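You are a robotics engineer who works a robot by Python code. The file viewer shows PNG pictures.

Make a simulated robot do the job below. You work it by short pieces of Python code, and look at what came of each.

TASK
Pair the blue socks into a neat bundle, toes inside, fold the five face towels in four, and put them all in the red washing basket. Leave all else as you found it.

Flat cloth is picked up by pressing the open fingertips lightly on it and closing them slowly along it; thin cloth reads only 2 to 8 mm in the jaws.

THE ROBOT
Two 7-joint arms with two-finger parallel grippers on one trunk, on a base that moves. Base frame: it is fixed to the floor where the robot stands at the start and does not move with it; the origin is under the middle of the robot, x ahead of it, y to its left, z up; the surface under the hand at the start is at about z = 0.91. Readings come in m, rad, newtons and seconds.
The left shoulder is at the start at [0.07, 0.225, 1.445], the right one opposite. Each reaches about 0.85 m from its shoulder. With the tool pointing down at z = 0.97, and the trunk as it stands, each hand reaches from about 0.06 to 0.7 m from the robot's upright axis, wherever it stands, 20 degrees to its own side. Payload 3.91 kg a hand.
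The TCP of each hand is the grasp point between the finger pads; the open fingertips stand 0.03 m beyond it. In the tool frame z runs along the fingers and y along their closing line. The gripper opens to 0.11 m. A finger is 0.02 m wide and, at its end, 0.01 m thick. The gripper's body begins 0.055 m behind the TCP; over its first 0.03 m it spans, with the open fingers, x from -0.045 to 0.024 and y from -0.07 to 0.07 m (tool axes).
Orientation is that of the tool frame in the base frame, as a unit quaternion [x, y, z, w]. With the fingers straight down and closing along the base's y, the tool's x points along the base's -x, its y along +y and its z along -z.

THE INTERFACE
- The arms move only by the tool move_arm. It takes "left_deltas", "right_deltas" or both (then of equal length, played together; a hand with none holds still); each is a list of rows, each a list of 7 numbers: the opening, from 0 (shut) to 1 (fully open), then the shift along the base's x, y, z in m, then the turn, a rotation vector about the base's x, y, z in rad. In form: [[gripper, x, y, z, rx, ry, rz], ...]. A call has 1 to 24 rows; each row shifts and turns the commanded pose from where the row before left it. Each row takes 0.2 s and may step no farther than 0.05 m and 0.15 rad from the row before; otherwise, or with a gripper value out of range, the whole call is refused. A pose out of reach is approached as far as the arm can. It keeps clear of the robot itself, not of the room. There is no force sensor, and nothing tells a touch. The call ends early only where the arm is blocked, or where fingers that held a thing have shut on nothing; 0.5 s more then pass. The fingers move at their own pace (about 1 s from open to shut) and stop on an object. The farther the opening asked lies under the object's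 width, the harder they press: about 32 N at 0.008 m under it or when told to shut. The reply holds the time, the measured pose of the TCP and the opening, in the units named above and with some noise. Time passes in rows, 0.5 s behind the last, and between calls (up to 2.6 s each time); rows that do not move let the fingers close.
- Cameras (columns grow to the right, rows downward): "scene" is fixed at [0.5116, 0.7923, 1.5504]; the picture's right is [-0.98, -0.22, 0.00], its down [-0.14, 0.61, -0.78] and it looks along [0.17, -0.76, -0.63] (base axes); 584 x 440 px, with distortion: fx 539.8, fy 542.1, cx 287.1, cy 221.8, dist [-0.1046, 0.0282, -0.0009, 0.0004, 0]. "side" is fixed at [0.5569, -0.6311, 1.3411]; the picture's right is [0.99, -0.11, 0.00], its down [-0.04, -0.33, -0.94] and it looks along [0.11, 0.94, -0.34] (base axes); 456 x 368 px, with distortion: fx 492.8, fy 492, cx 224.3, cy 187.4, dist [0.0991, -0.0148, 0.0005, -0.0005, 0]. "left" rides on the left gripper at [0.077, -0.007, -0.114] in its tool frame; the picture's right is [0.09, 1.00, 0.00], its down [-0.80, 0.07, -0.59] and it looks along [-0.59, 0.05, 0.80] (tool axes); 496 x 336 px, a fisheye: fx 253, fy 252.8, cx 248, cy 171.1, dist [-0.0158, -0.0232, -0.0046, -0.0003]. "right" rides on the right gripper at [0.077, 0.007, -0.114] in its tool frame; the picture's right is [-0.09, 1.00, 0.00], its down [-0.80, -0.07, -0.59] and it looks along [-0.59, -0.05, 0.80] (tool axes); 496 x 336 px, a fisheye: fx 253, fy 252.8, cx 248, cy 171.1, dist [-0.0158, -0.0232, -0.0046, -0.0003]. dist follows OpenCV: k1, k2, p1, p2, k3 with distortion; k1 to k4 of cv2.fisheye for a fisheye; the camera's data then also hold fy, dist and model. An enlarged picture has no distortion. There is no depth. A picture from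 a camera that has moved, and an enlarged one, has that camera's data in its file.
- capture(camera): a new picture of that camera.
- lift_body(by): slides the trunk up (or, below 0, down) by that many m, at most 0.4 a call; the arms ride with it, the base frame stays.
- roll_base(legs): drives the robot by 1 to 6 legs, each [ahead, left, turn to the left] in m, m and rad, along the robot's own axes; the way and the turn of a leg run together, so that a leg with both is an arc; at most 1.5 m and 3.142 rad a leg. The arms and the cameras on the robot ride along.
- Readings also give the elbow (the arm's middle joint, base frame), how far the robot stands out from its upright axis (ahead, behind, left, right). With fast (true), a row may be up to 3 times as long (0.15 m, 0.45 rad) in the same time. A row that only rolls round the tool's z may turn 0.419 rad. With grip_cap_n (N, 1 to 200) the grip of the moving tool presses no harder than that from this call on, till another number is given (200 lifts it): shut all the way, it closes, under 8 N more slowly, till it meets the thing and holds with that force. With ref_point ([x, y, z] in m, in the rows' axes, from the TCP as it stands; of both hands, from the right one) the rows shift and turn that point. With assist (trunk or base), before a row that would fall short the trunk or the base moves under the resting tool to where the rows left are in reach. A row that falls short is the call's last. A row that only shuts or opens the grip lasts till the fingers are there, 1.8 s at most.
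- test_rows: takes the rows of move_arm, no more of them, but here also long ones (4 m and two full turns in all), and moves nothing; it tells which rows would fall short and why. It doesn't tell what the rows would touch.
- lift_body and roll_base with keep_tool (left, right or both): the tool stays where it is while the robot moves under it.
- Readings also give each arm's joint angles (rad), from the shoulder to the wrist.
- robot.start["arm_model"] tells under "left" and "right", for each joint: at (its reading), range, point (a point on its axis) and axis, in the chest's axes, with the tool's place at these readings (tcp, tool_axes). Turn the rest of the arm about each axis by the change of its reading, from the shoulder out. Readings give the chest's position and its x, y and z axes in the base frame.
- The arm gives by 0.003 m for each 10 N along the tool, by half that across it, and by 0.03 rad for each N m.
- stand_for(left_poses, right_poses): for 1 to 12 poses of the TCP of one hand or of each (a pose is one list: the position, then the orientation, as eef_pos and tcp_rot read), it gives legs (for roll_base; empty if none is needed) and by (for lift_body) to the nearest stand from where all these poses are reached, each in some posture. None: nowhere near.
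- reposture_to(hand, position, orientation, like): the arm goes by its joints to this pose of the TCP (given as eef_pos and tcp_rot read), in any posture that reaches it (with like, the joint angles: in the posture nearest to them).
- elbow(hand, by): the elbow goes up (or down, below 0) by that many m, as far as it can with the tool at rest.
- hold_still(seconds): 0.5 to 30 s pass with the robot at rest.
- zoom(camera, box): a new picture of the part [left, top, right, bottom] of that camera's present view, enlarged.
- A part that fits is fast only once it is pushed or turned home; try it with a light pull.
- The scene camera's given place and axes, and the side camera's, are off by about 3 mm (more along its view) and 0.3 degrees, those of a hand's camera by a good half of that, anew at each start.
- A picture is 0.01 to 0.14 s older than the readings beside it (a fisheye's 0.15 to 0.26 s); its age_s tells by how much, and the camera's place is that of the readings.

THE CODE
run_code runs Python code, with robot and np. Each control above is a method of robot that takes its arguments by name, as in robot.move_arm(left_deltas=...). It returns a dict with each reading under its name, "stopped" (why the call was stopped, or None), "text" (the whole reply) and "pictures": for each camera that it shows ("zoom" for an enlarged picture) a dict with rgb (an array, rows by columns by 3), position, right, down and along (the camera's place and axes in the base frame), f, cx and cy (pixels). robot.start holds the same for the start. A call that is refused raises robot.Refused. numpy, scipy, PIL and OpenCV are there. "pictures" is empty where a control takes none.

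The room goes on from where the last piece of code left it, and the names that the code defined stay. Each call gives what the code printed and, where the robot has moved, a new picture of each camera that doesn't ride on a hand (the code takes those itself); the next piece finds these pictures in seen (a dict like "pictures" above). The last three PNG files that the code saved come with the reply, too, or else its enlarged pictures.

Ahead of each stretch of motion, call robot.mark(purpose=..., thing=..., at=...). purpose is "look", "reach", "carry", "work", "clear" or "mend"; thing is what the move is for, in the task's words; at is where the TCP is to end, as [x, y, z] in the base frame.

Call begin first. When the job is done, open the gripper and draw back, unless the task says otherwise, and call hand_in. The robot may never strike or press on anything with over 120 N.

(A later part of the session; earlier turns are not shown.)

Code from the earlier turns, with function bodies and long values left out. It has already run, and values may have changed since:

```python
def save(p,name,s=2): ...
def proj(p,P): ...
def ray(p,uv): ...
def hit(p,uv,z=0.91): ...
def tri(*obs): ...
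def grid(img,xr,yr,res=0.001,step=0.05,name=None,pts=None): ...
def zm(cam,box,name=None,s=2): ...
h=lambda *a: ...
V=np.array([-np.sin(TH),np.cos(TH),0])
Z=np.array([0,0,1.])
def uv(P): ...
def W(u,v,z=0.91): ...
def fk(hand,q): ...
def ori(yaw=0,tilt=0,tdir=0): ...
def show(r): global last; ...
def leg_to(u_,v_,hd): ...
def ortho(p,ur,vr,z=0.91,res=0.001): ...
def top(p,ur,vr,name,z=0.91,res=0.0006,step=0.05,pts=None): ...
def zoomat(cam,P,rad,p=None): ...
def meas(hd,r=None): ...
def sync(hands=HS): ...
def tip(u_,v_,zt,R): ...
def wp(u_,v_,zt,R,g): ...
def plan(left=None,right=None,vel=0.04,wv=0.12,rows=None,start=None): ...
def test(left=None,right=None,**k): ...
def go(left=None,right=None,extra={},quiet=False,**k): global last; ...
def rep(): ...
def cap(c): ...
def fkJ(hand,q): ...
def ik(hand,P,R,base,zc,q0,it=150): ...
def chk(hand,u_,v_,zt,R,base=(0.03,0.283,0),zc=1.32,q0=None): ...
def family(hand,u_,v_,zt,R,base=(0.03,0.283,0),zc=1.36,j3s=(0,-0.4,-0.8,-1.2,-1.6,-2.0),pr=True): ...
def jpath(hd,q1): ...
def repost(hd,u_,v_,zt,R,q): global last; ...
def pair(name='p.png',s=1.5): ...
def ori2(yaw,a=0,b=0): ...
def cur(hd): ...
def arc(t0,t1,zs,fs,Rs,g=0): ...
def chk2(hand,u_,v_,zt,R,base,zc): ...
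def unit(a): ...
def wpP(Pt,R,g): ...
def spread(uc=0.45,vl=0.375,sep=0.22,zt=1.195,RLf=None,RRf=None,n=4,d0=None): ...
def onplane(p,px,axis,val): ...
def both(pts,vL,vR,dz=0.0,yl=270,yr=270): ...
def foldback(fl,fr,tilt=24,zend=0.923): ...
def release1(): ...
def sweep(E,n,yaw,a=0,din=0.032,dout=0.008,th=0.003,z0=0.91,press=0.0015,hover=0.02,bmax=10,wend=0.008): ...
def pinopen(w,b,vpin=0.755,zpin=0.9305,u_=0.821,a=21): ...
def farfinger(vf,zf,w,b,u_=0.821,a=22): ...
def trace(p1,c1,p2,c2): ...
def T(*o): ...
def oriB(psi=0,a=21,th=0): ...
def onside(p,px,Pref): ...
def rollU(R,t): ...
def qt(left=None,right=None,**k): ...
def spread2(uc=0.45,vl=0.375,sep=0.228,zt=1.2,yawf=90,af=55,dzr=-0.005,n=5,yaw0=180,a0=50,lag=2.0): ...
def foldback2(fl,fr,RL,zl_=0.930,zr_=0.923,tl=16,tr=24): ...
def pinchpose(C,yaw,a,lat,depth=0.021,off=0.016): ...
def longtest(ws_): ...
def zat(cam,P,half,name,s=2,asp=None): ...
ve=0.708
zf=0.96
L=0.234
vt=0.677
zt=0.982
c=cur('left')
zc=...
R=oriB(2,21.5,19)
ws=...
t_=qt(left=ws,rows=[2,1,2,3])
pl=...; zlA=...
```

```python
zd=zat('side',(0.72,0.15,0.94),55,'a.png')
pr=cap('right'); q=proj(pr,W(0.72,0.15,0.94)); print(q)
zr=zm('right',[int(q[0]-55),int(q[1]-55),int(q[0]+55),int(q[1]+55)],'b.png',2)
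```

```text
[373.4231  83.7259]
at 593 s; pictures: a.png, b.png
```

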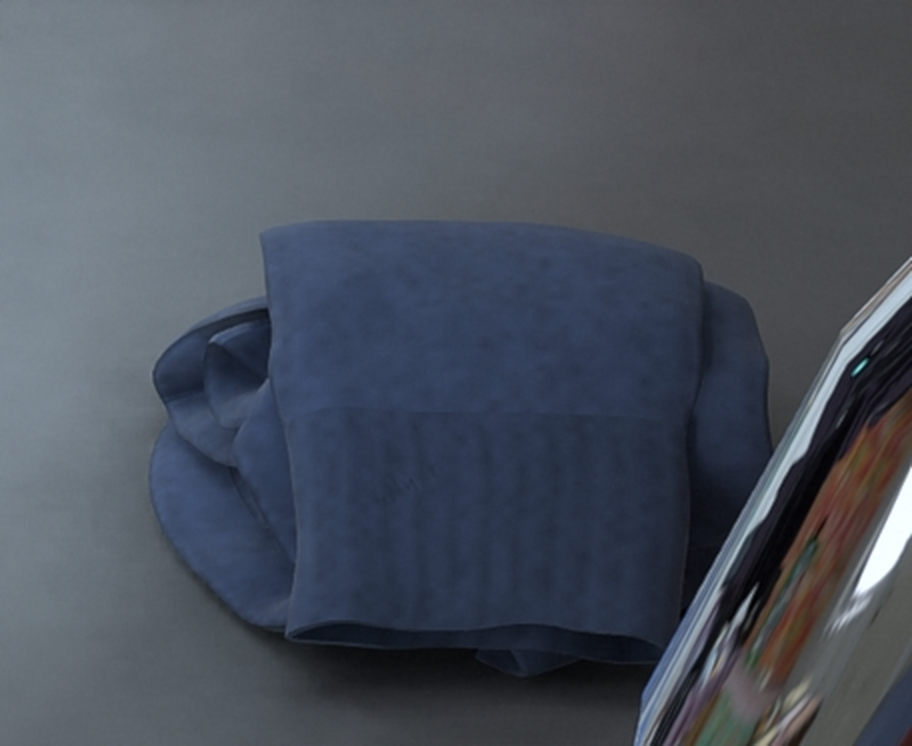

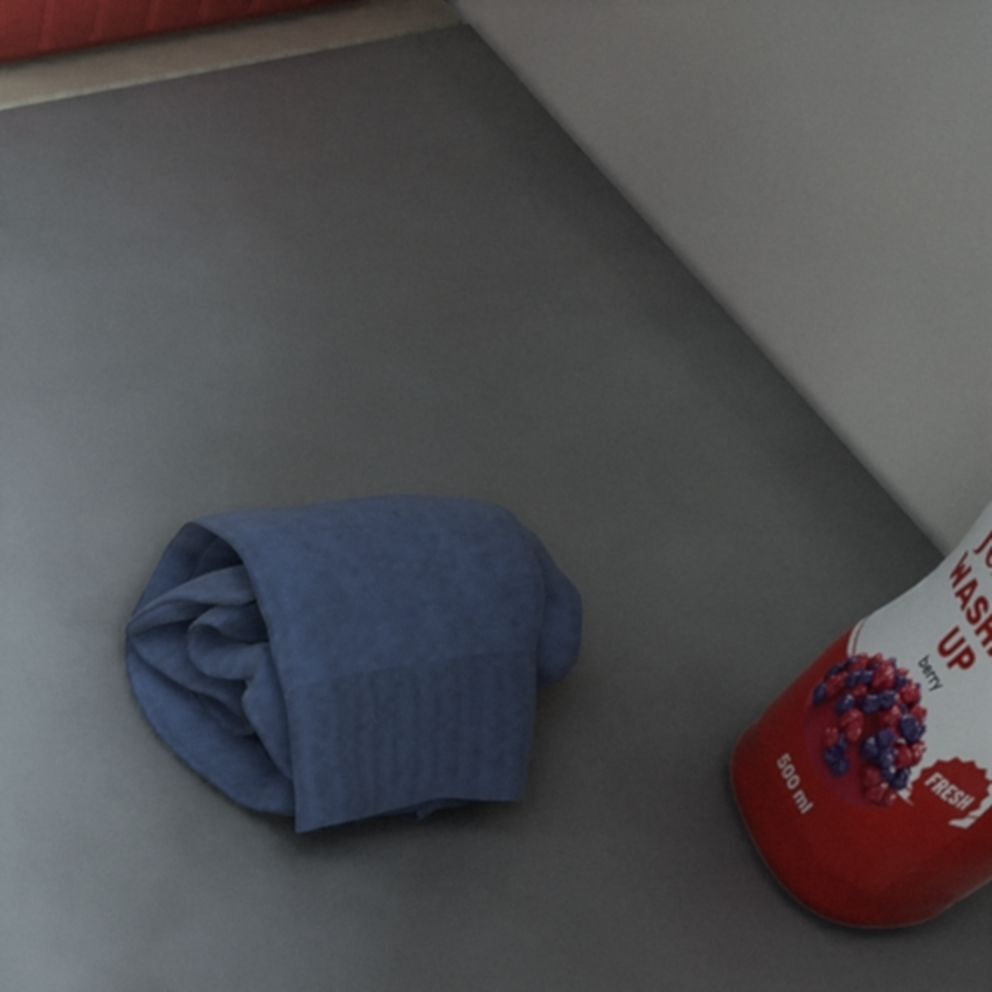

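```python
T((zd,h(288,635)),(zr,h(297,832))); T((zd,h(658,660)),(zr,h(521,800))); T((zd,h(261,235)),(zr,h(190,523))); T((zd,h(153,375)),(zr,h(128,632))); T((zd,h(286,415)),(zr,h(287,688))); T((zd,h(686,418)),(zr,h(535,650)))
ws=[wp(0.76,0.56,1.125,oriB(0,18,2),0.06),wp(0.715,0.30,1.09,ori2(179,14,0),0.10),wp(0.705,0.16,1.03,ori2(178,12,0),0.11)]
print(qt(left=ws))
```

```text
[0.6838 0.0894 0.9198] [0.7 0.7]
[0.7514 0.0844 0.9194] [0.7 0.7]
[0.6851 0.2026 0.9419] [1.1 1.1]
[0.6621 0.1802 0.9215] [1.3 1.3]
[0.6851 0.1247 0.9449] [0.9 0.9]
[0.7595 0.1203 0.9466] [1.4 1.4]
every row is in reach
at 593 s; pictures: scene, side
```

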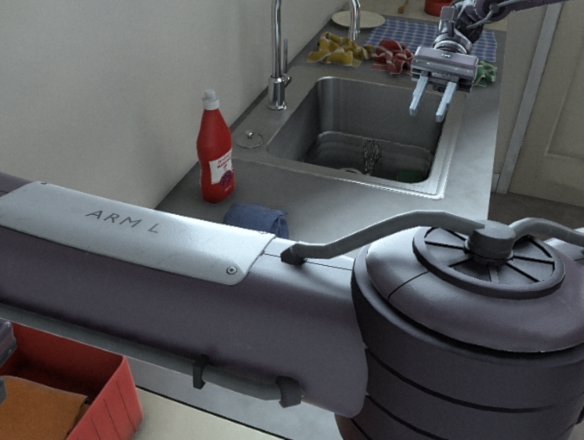

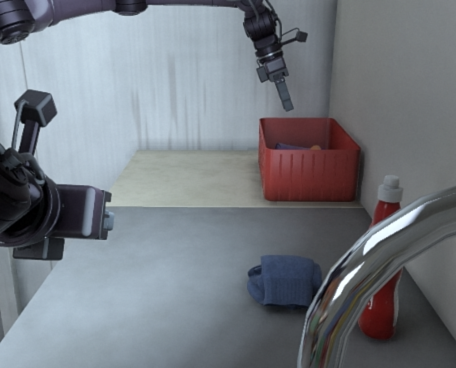

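```python
robot.mark(purpose='reach',thing='blue socks bundle',at=W(0.72,0.16,0.917).tolist())
ws=[wp(0.765,0.57,1.125,oriB(0,18,2),0.06),wp(0.715,0.30,1.085,ori2(179,14,0),0.10),wp(0.705,0.16,1.01,ori2(178,12,0),0.11)]
go(left=ws)
pl=cap('left'); top(pl,(0.62,0.82),(0.05,0.27),'a.png',z=0.93,res=0.00025,step=0.02)
zc=zat('scene',(0.72,0.15,0.94),60,'b.png',2)
zl=zm('left',[150,30,350,230],'c.png',2)
```

```text
t=597.3 zc=1.331
 l tip=[0.7056, 0.1596, 1.0106] err_mm=[0.7, -0.4, 0.7] dR=0.003 w=0.1080 q=[1.68, 0.08, -2.0, 0.83, -1.22, 0.18, -0.46] elb=[0.47, 0.39, 1.36]
 r tip=[0.4698, -0.0312, 1.1098] err_mm=[-0.1, -1.2, -0.2] dR=0.003 w=0.0363 q=[1.79, 0.97, -2.09, 1.47, -0.61, 1.14, -2.42] elb=[0.12, -0.22, 1.36]
at 597 s; pictures: scene, side, a.png, b.png, c.png
```

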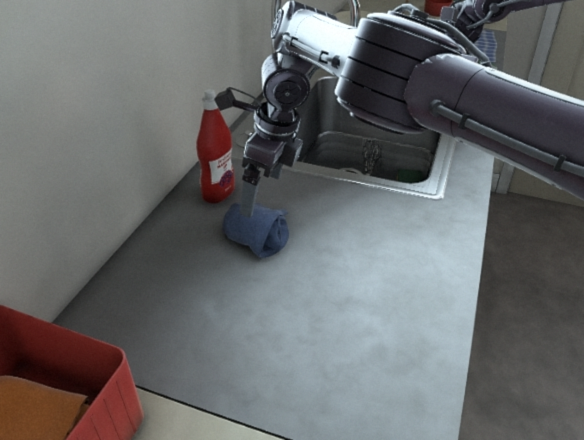

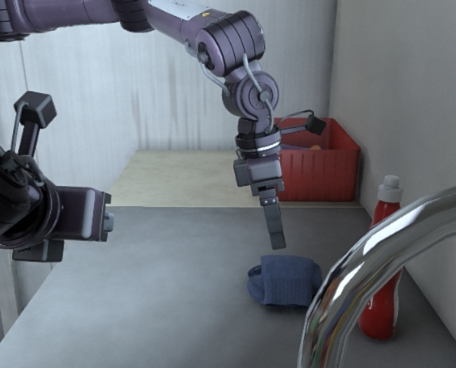

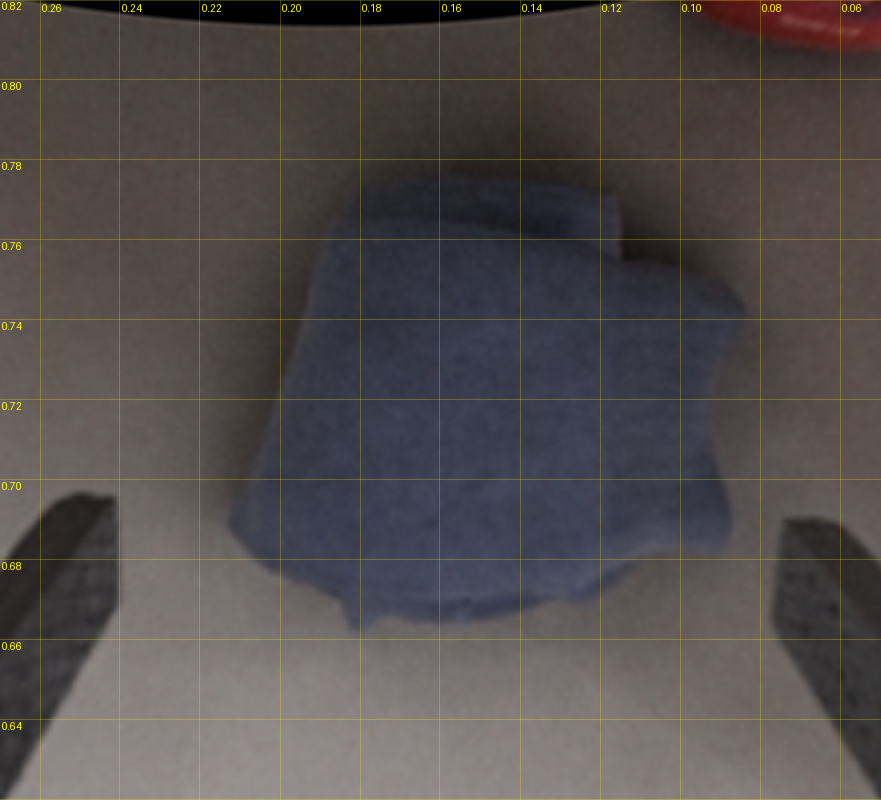

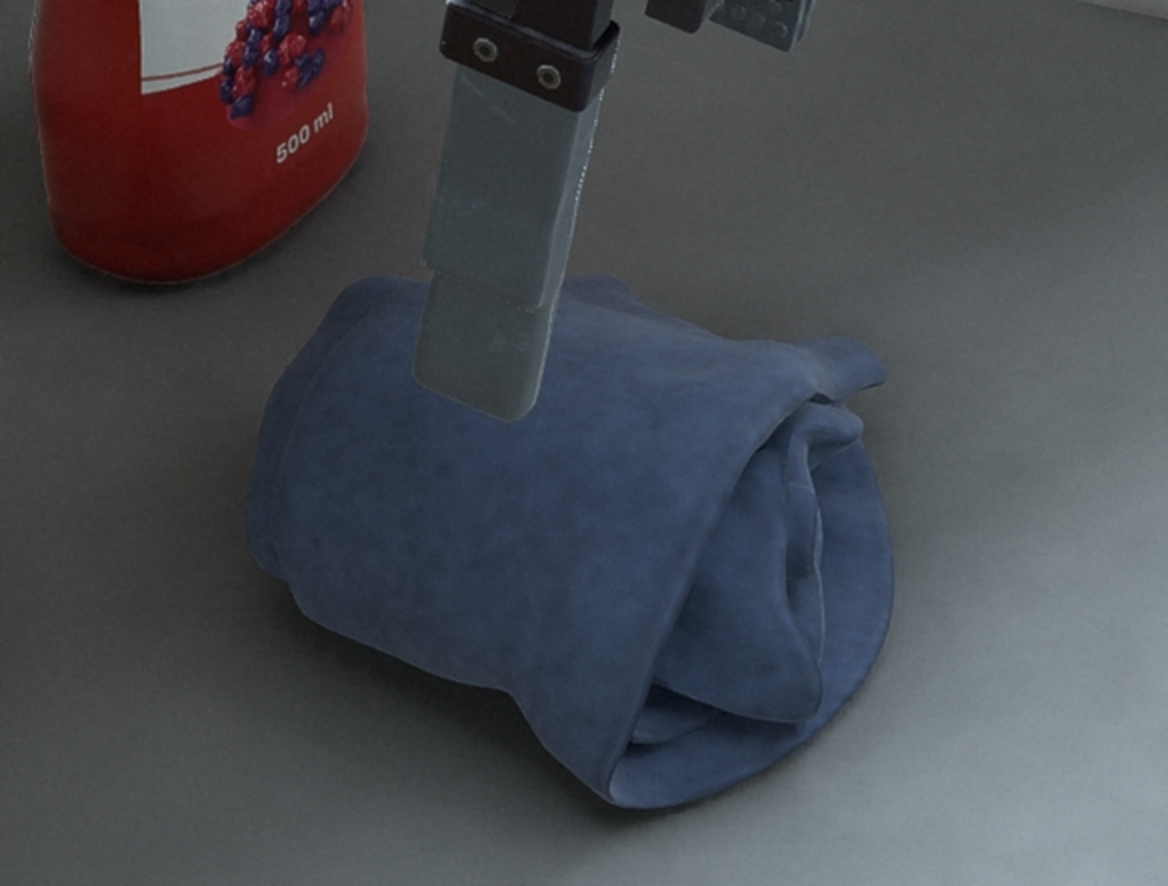

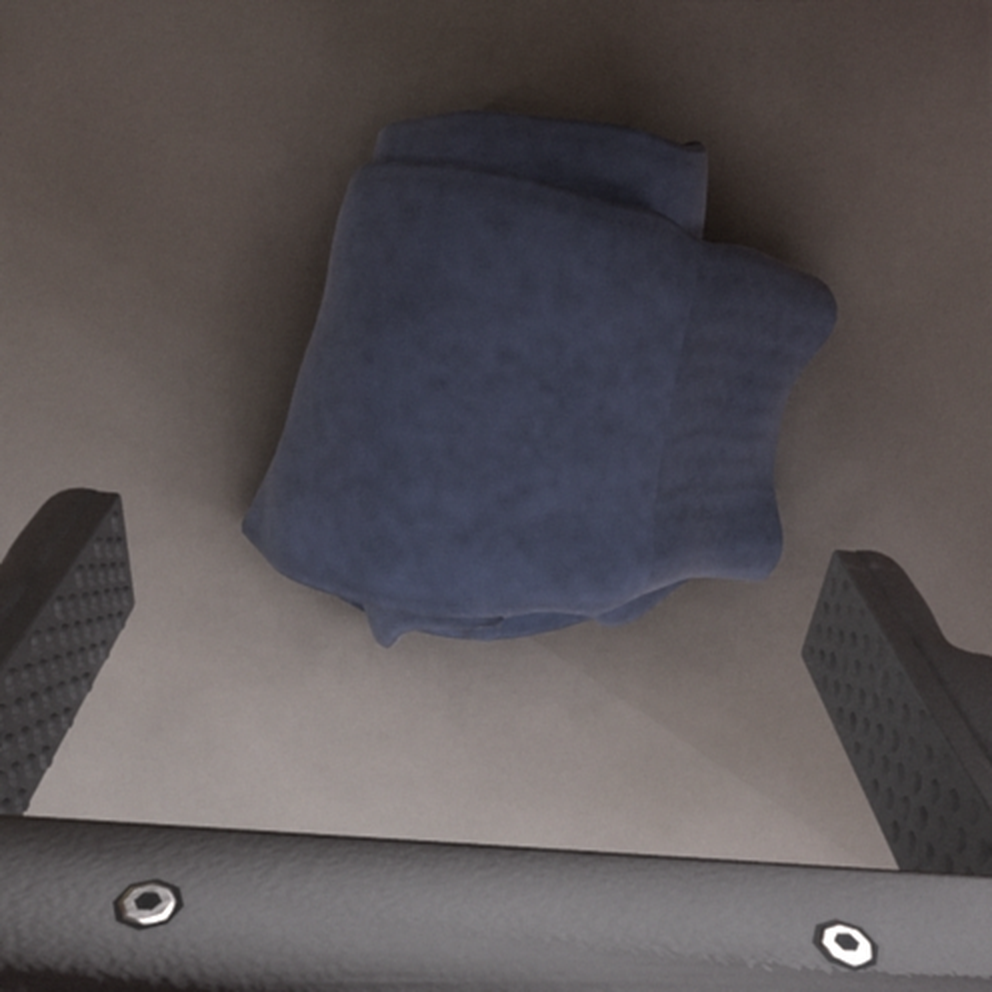

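```python
Rs=ori2(174,19,0)
ws=[wp(0.716,0.153,0.965,Rs,0.11),wp(0.721,0.152,0.9170,Rs,0.11),wp(0.721,0.154,0.9170,Rs,0.075),wp(0.721,0.156,0.9170,Rs,0.042),wp(0.721,0.156,0.9170,Rs,0.042)]
t_=qt(left=ws,rows=[2,3,3,3,1]); print(t_)
if 'every row' in t_:
    go(left=ws,rows=[2,3,3,3,1])
    zd=zat('side',(0.72,0.15,0.95),60,'a.png')
    zc=zat('scene',(0.72,0.15,0.95),60,'b.png',2)
    pr=cap('right'); q=proj(pr,W(0.72,0.15,0.95))
    zr=zm('right',[int(q[0]-55),int(q[1]-55),int(q[0]+55),int(q[1]+55)],'c.png',2)
```

```text
every row is in reach
t=606.9 zc=1.332
 l tip=[0.7213, 0.1559, 0.9177] err_mm=[0.3, -0.2, 0.7] dR=0.006 w=0.0420 q=[1.52, 0.05, -2.11, 0.79, -0.98, 0.04, -0.48] elb=[0.46, 0.38, 1.31]
 r tip=[0.4697, -0.0315, 1.1099] err_mm=[-0.2, -1.5, -0.1] dR=0.003 w=0.0363 q=[1.79, 0.97, -2.09, 1.47, -0.61, 1.14, -2.42] elb=[0.12, -0.22, 1.36]
at 607 s; pictures: scene, side, a.png, b.png, c.png
```

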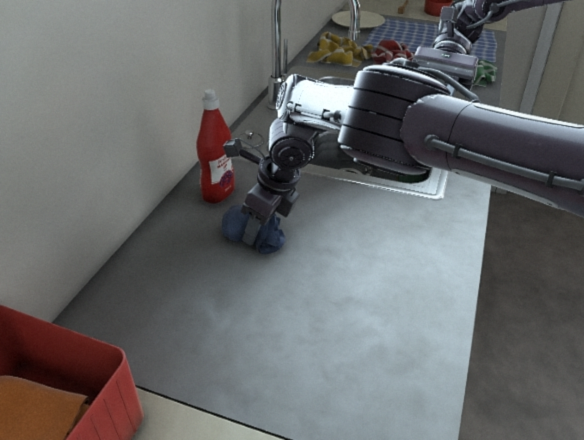

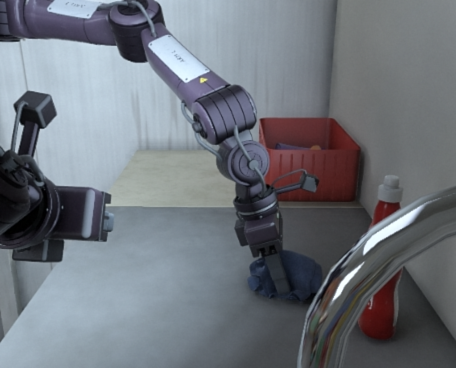

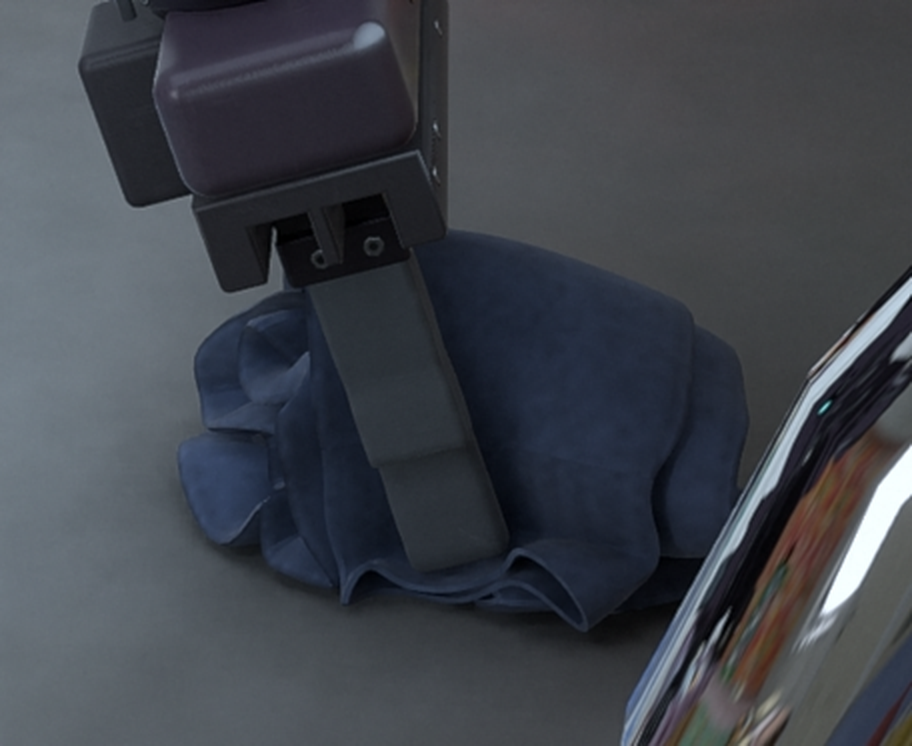

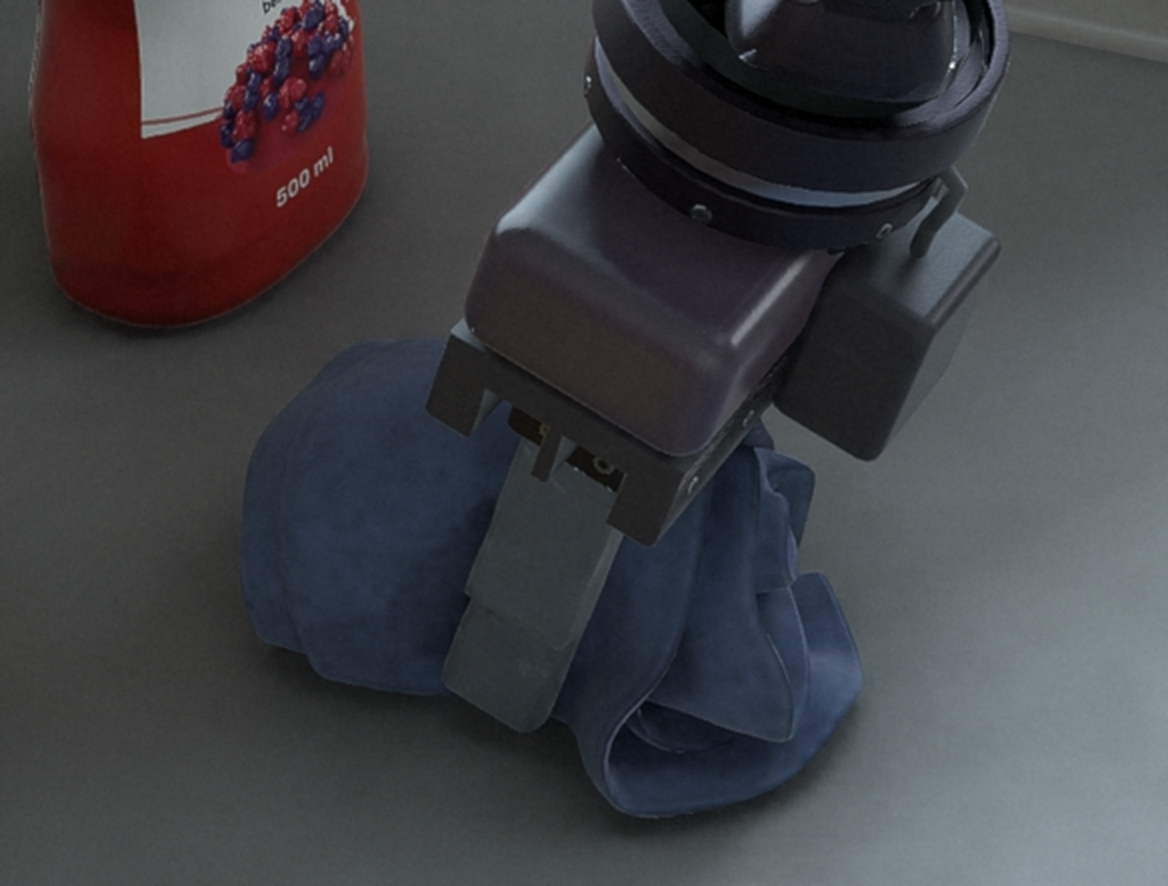

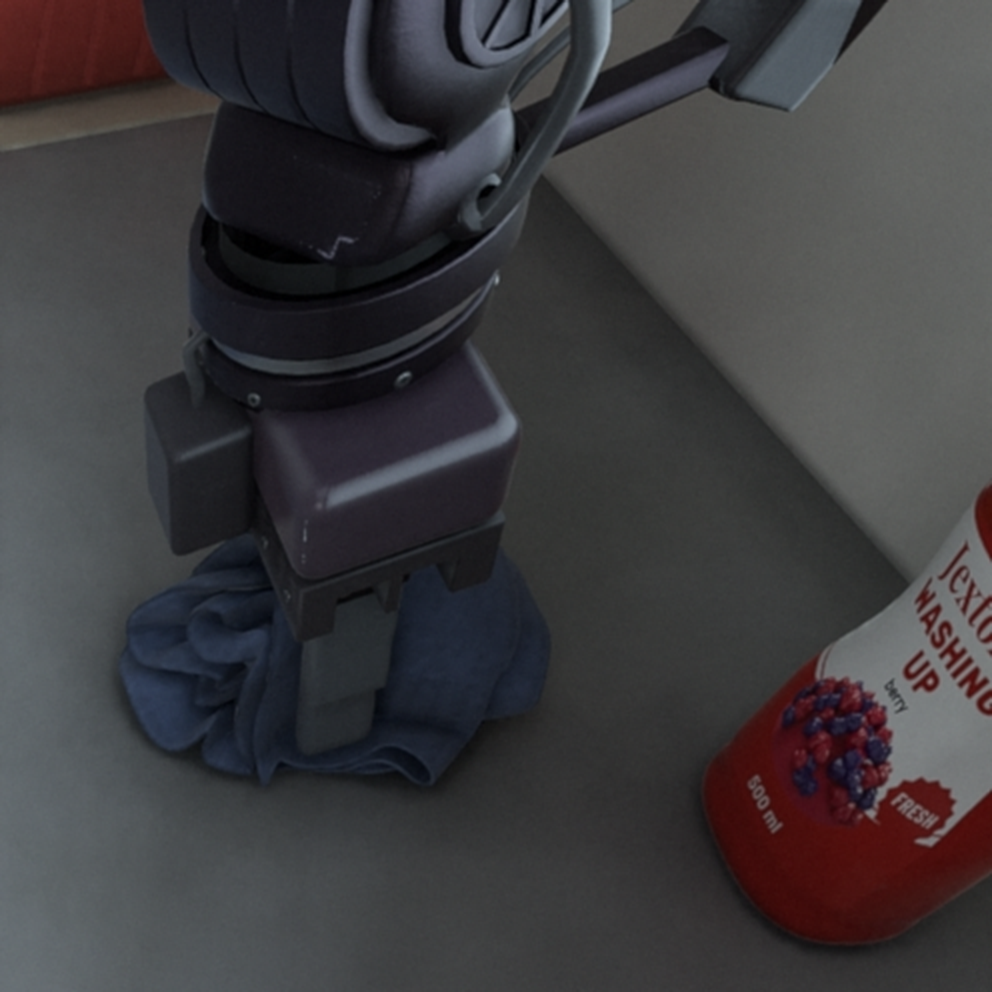

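```python
robot.mark(purpose='carry',thing='blue socks bundle to the red washing basket',at=W(0.82,0.80,0.98).tolist())
go(left=[wp(0.721,0.157,0.925,Rs,0.038),wp(0.720,0.175,0.975,ori2(175,19,0),0.038)],rows=[2,3])
zd=zat('side',(0.72,0.17,0.98),60,'a.png')
zc=zat('scene',(0.72,0.17,0.99),60,'b.png',2)
```

```text
t=608.5 zc=1.332
 l tip=[0.7194, 0.1747, 0.9754] err_mm=[-0.6, -0.4, 0.4] dR=0.003 w=0.0372 q=[1.65, 0.18, -2.05, 1.0, -1.07, 0.01, -0.43] elb=[0.48, 0.42, 1.35]
 r tip=[0.4699, -0.0322, 1.1096] err_mm=[-0.0, -2.2, -0.4] dR=0.003 w=0.0363 q=[1.79, 0.97, -2.09, 1.47, -0.61, 1.14, -2.42] elb=[0.12, -0.22, 1.36]
at 609 s; pictures: scene, side, a.png, b.png
```

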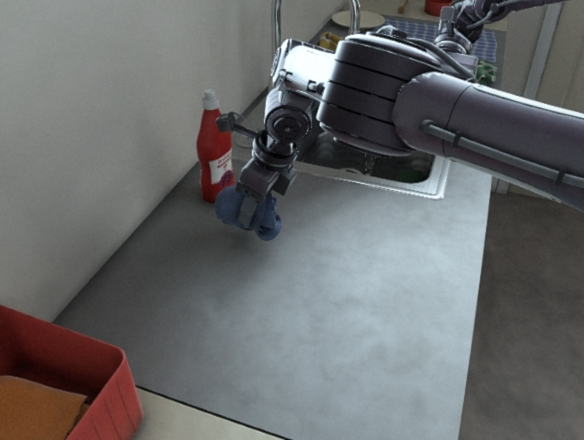

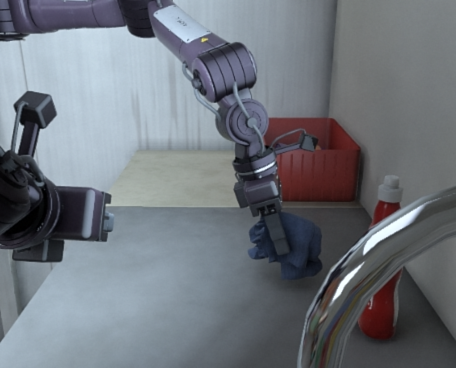

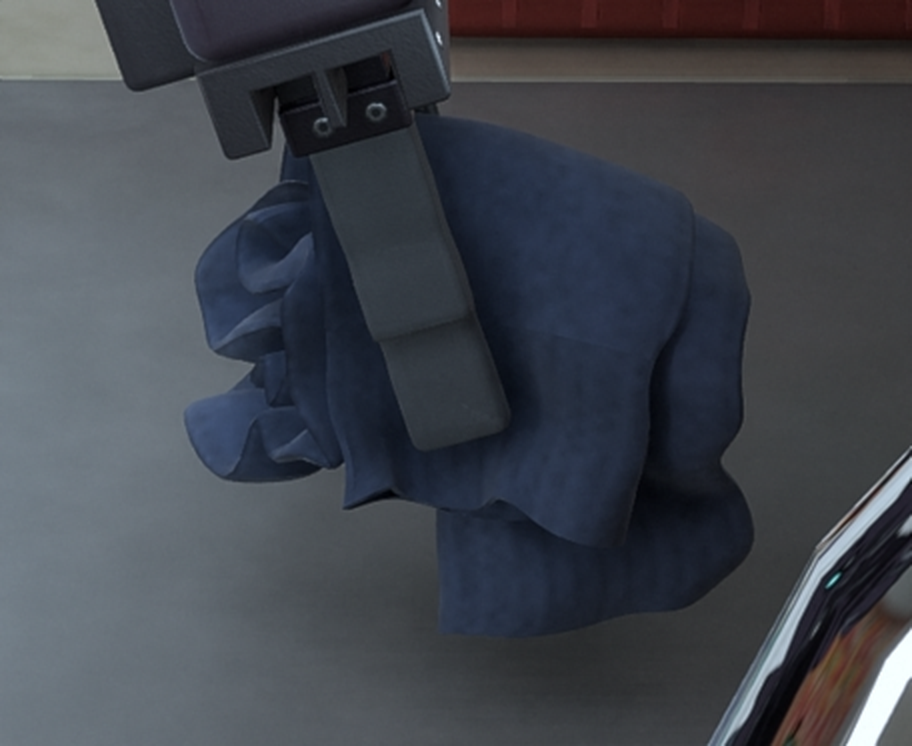

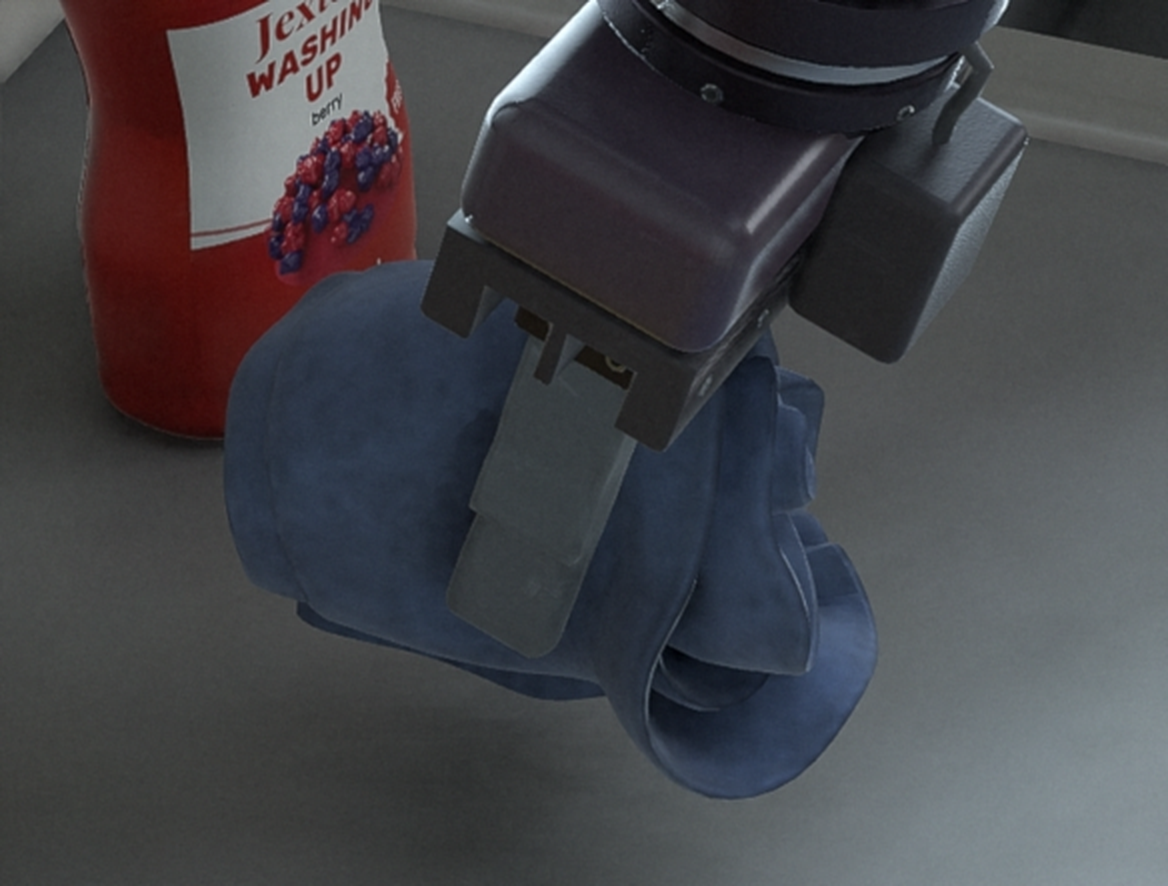

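```python
for th in (0,-4,-8,-12):
    ws=[wp(0.735,0.35,1.095,oriB(-3,20,0),0.038),wp(0.78,0.58,1.13,oriB(0,21,th*0.4),0.038),wp(0.812,0.77,1.105,oriB(0,21,th*0.8),0.038),wp(0.822,0.822,1.05,oriB(0,21,th),0.038)]
    w2=[wp(0.822,0.818,1.005,oriB(0,21,th),0.038),wp(0.822,0.795,0.977,oriB(0,21,th*0.5),0.038)]
    t_=qt(left=ws+w2,rows=[5,5,5,3,2,2]); print(th,t_[:250])
    if 'every row' in t_: break
```

```text
0 left hand would fall short: row 18 (row 18: joint 3, 4 at its end (1 is at the shoulder); short by 0.018 m and 0.0 rad; another posture of the arm reaches the last pose; with assist the robot looks for a place from which the rows are in reach)
-4 left hand would fall short: row 19 (row 19: joint 4, 7 at its end (1 is at the shoulder); short by 0.011 m and 0.0 rad; another posture of the arm reaches the last pose; with assist the robot looks for a place from which the rows are in reach)
-8 every row is in reach
at 612 s; pictures: scene, side
```

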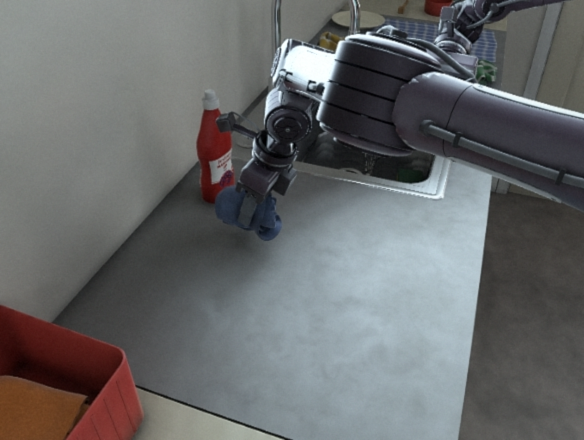

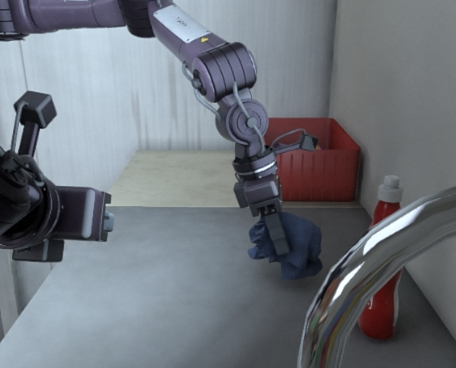

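```python
th=-9
ws=[wp(0.735,0.35,1.095,oriB(-3,20,0),0.038),wp(0.78,0.58,1.13,oriB(0,21,th*0.4),0.038),wp(0.810,0.77,1.105,oriB(0,22,th*0.8),0.038),wp(0.820,0.820,1.05,oriB(0,22,th),0.038)]
t_=qt(left=ws,rows=[5,5,5,3]); print(t_)
if 'every row' in t_:
    go(left=ws,rows=[5,5,5,3])
    zd=zat('side',(0.82,0.81,1.04),55,'a.png')
    pl=cap('left'); save(pl,'b.png',2)
    zlB=zm('left',[90,0,410,220],'c.png',2)
```

```text
every row is in reach
t=615.9 zc=1.331
 l tip=[0.8217, 0.8241, 1.0498] err_mm=[1.8, 4.1, -0.2] dR=0.003 w=0.0372 q=[1.62, 0.88, -2.37, 0.23, -0.88, 0.62, -1.52] elb=[0.45, 0.63, 1.33]
 r tip=[0.47, -0.0295, 1.1106] err_mm=[0.0, 0.6, 0.6] dR=0.003 w=0.0363 q=[1.79, 0.97, -2.09, 1.47, -0.61, 1.14, -2.42] elb=[0.12, -0.22, 1.36]
at 616 s; pictures: scene, side, a.png, b.png, c.png
```

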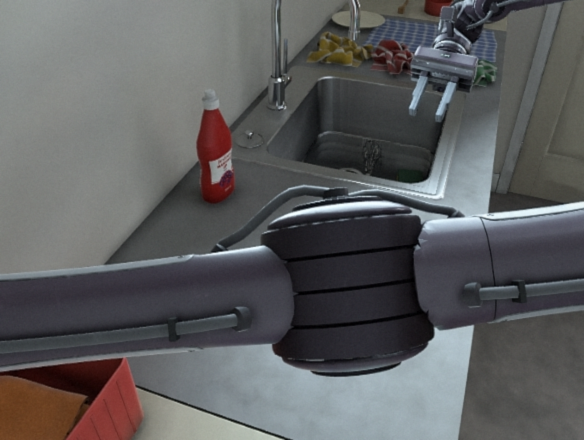

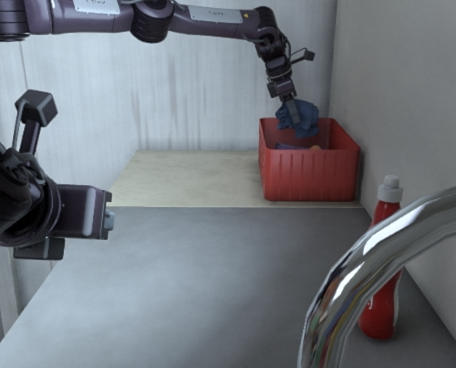

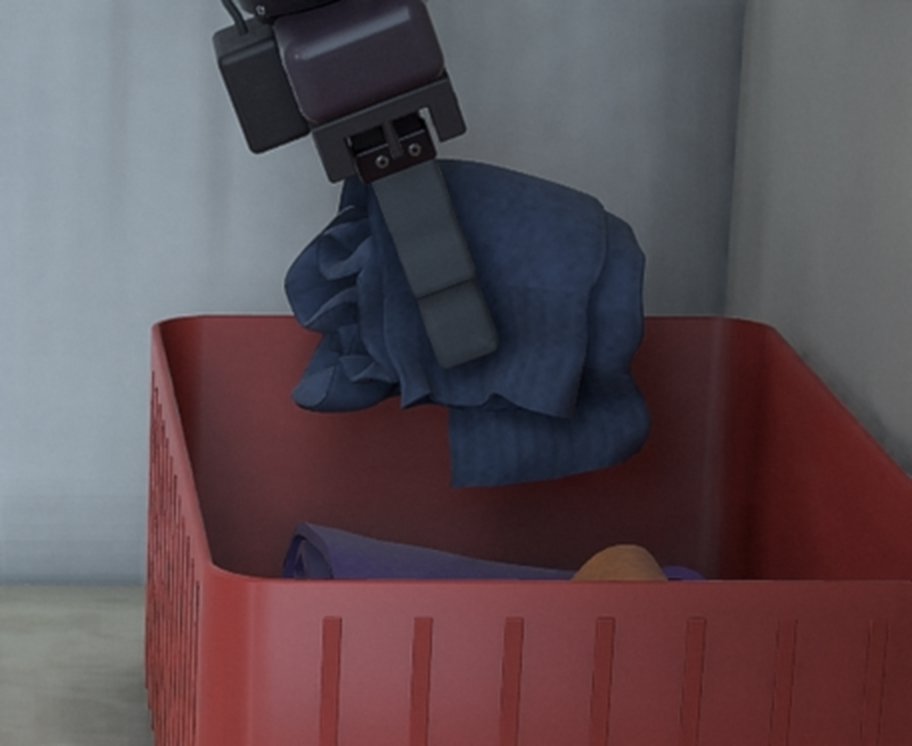

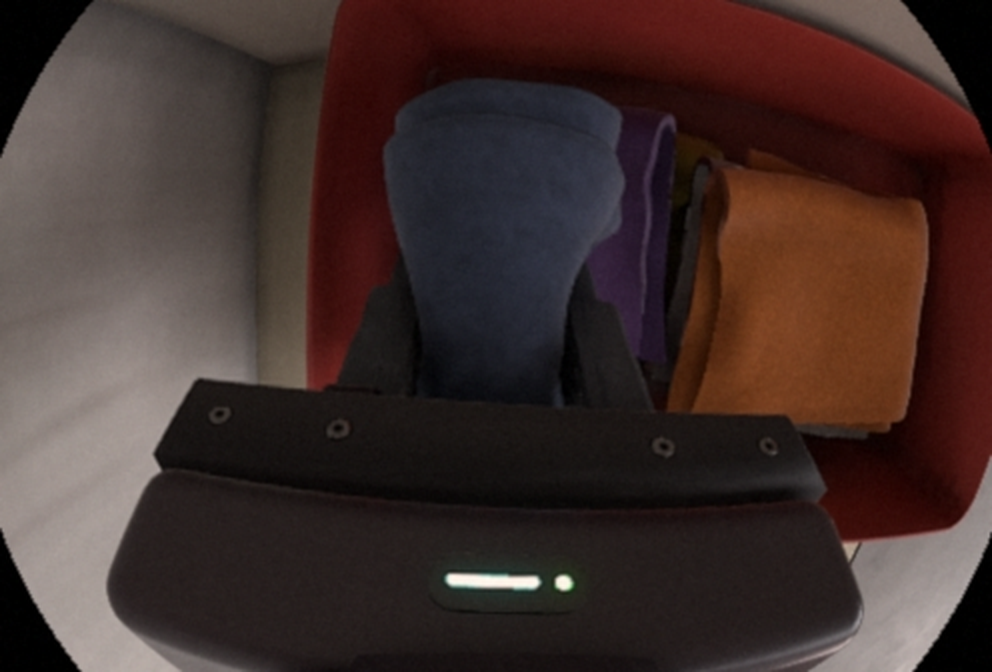

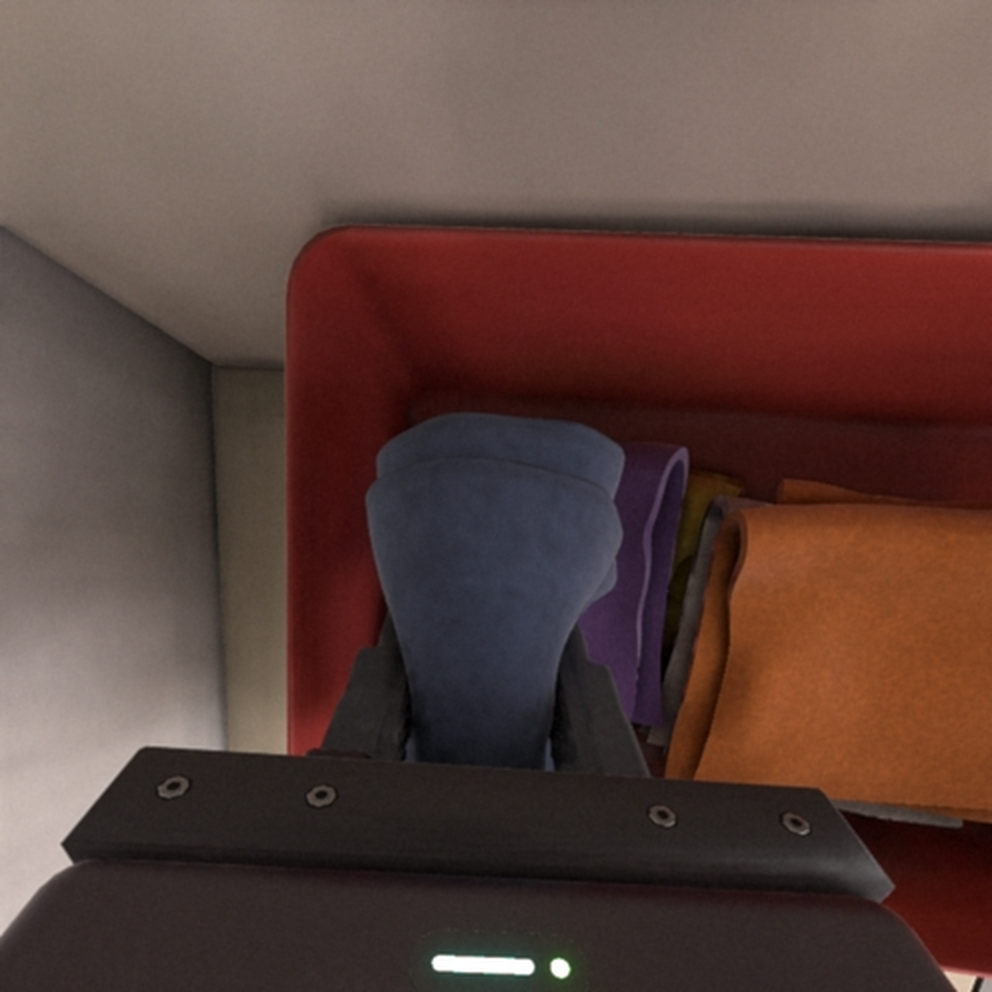

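```python
T((zlA,h(345,650)),(zlB,h(636,722)))   # purple upper layer corner
T((zlA,h(345,345)),(zlB,h(680,449)))   # purple loop top
T((zlA,h(338,490)),(zlB,h(646,590)))
T((zlA,h(455,386)),(zlB,h(781,480)))   # orange lower corner
T((zlA,h(400,409)),(zlB,h(735,508)))   # orange top corner
T((zlA,h(35,637)),(zd,h(301,524)))
print(onplane(zd,h(455,485),V,0.805),onplane(zd,h(460,560),V,0.865))
```

```text
[0.7736 0.7556 0.9663] [1.8 1.8]
[0.8942 0.7576 0.977 ] [1.2 1.2]
[0.8392 0.7606 0.9714] [1. 1.]
[0.8866 0.7129 0.9693] [1.1 1.1]
[0.8717 0.7345 0.986 ] [1.3 1.3]
[0.7727 0.8883 0.9689] [4.6 4.6]
[0.8204 0.805  1.003 ] [0.8319 0.865  0.9607]
at 616 s; pictures: none, as the robot has not moved
```

```python
w2=[wp(0.821,0.830,1.014,oriB(0,22,-10),0.038),wp(0.822,0.817,0.992,oriB(0,21.5,-8),0.038),wp(0.823,0.802,0.976,oriB(0,21,-5),0.038)]
t_=qt(left=w2,rows=[2,2,2]); print(t_)
if 'every row' in t_:
    go(left=w2,rows=[2,2,2])
    zd=zat('side',(0.82,0.81,1.02),55,'a.png')
    zlB=zm('left',[90,0,410,220],'c.png',2)
```

```text
every row is in reach
t=617.7 zc=1.331
 l tip=[0.8248, 0.8062, 0.9755] err_mm=[1.8, 4.1, -0.5] dR=0.005 w=0.0372 q=[1.42, 0.84, -2.49, 0.21, -0.53, 0.78, -1.15] elb=[0.45, 0.62, 1.28]
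 r tip=[0.4704, -0.0293, 1.1104] err_mm=[0.4, 0.7, 0.4] dR=0.005 w=0.0363 q=[1.79, 0.97, -2.09, 1.47, -0.61, 1.14, -2.42] elb=[0.12, -0.22, 1.36]
at 618 s; pictures: scene, side, a.png, c.png
```

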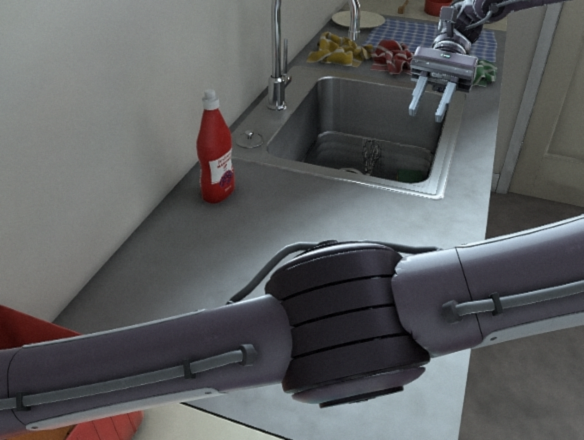

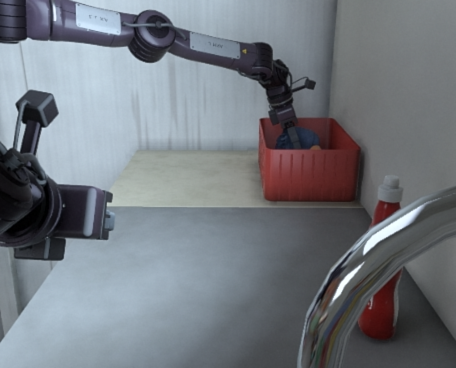

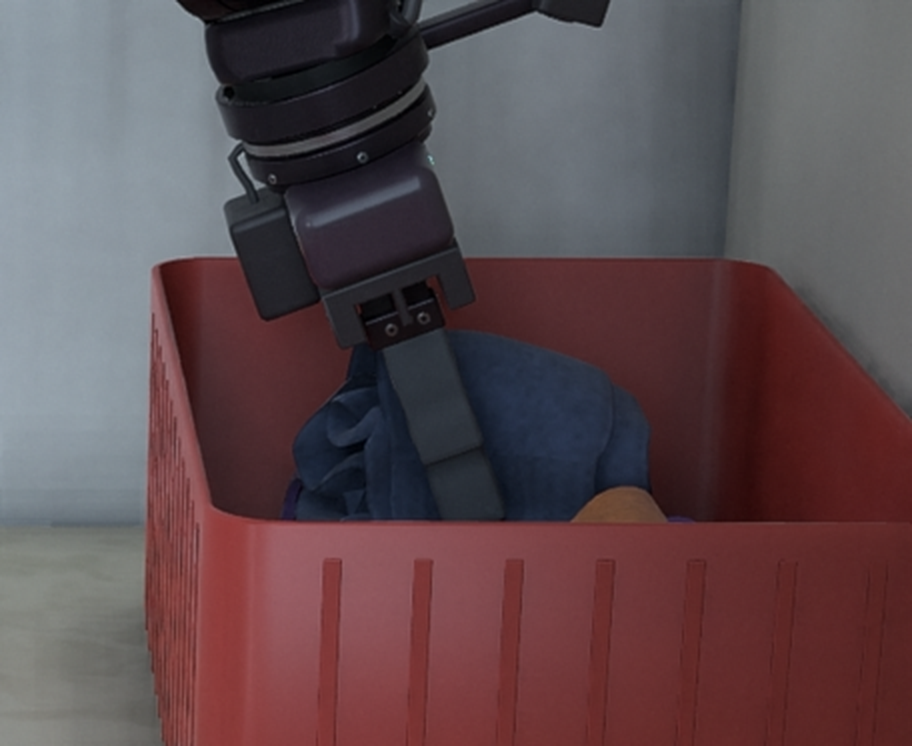

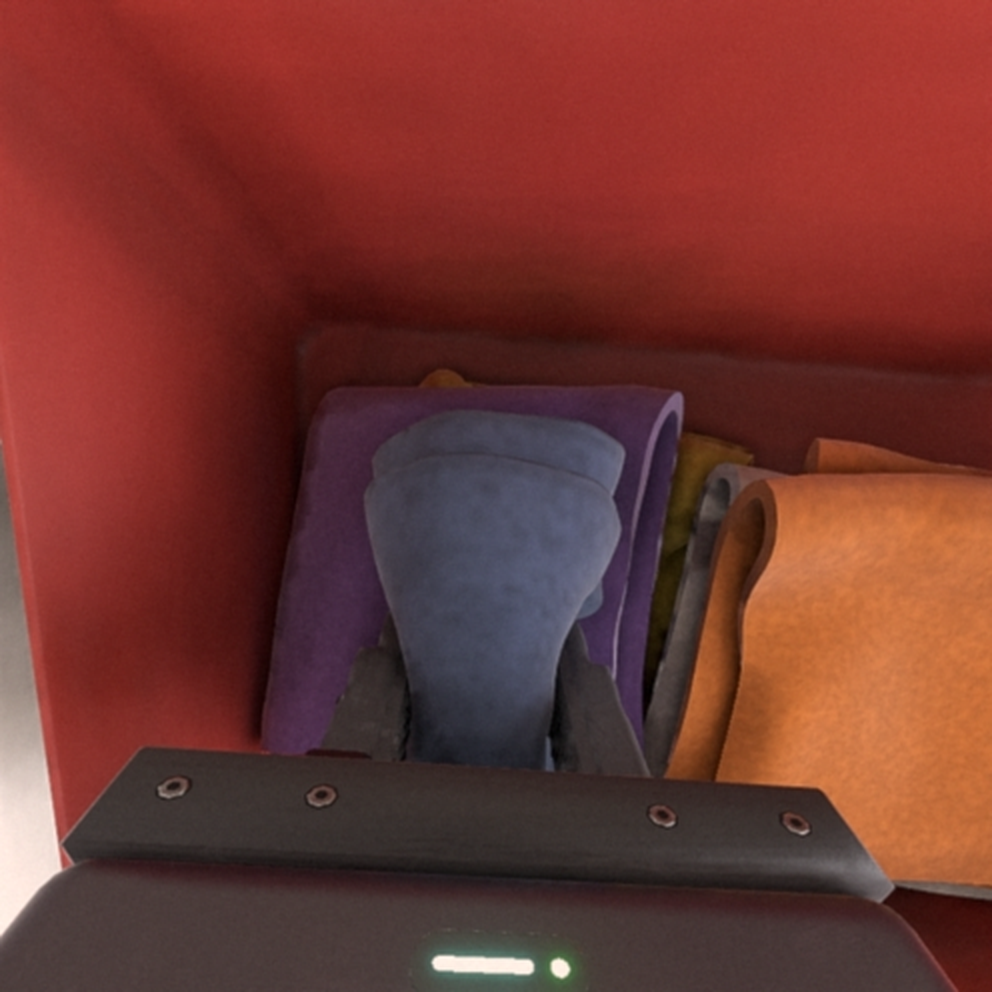

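```python
R=oriB(0,21,-5)
robot.mark(purpose='clear',thing='blue socks bundle',at=W(0.79,0.79,1.10).tolist())
go(left=[wp(0.823,0.802,0.977,R,0.066),wp(0.822,0.802,0.980,R,0.096),wp(0.822,0.802,0.981,R,0.096)],rows=[3,3,1])
zd=zat('side',(0.82,0.81,1.02),55,'a.png')
zlB=zm('left',[90,0,410,220],'c.png',2)
```

```text
t=625.8 zc=1.331
 l tip=[0.824, 0.8055, 0.9802] err_mm=[2.1, 3.3, -0.8] dR=0.006 w=0.0963 q=[1.45, 0.86, -2.49, 0.24, -0.56, 0.76, -1.17] elb=[0.45, 0.62, 1.29]
 r tip=[0.4705, -0.0294, 1.1101] err_mm=[0.5, 0.6, 0.1] dR=0.005 w=0.0363 q=[1.79, 0.97, -2.09, 1.47, -0.61, 1.14, -2.42] elb=[0.12, -0.22, 1.36]
at 626 s; pictures: scene, side, a.png, c.png
```

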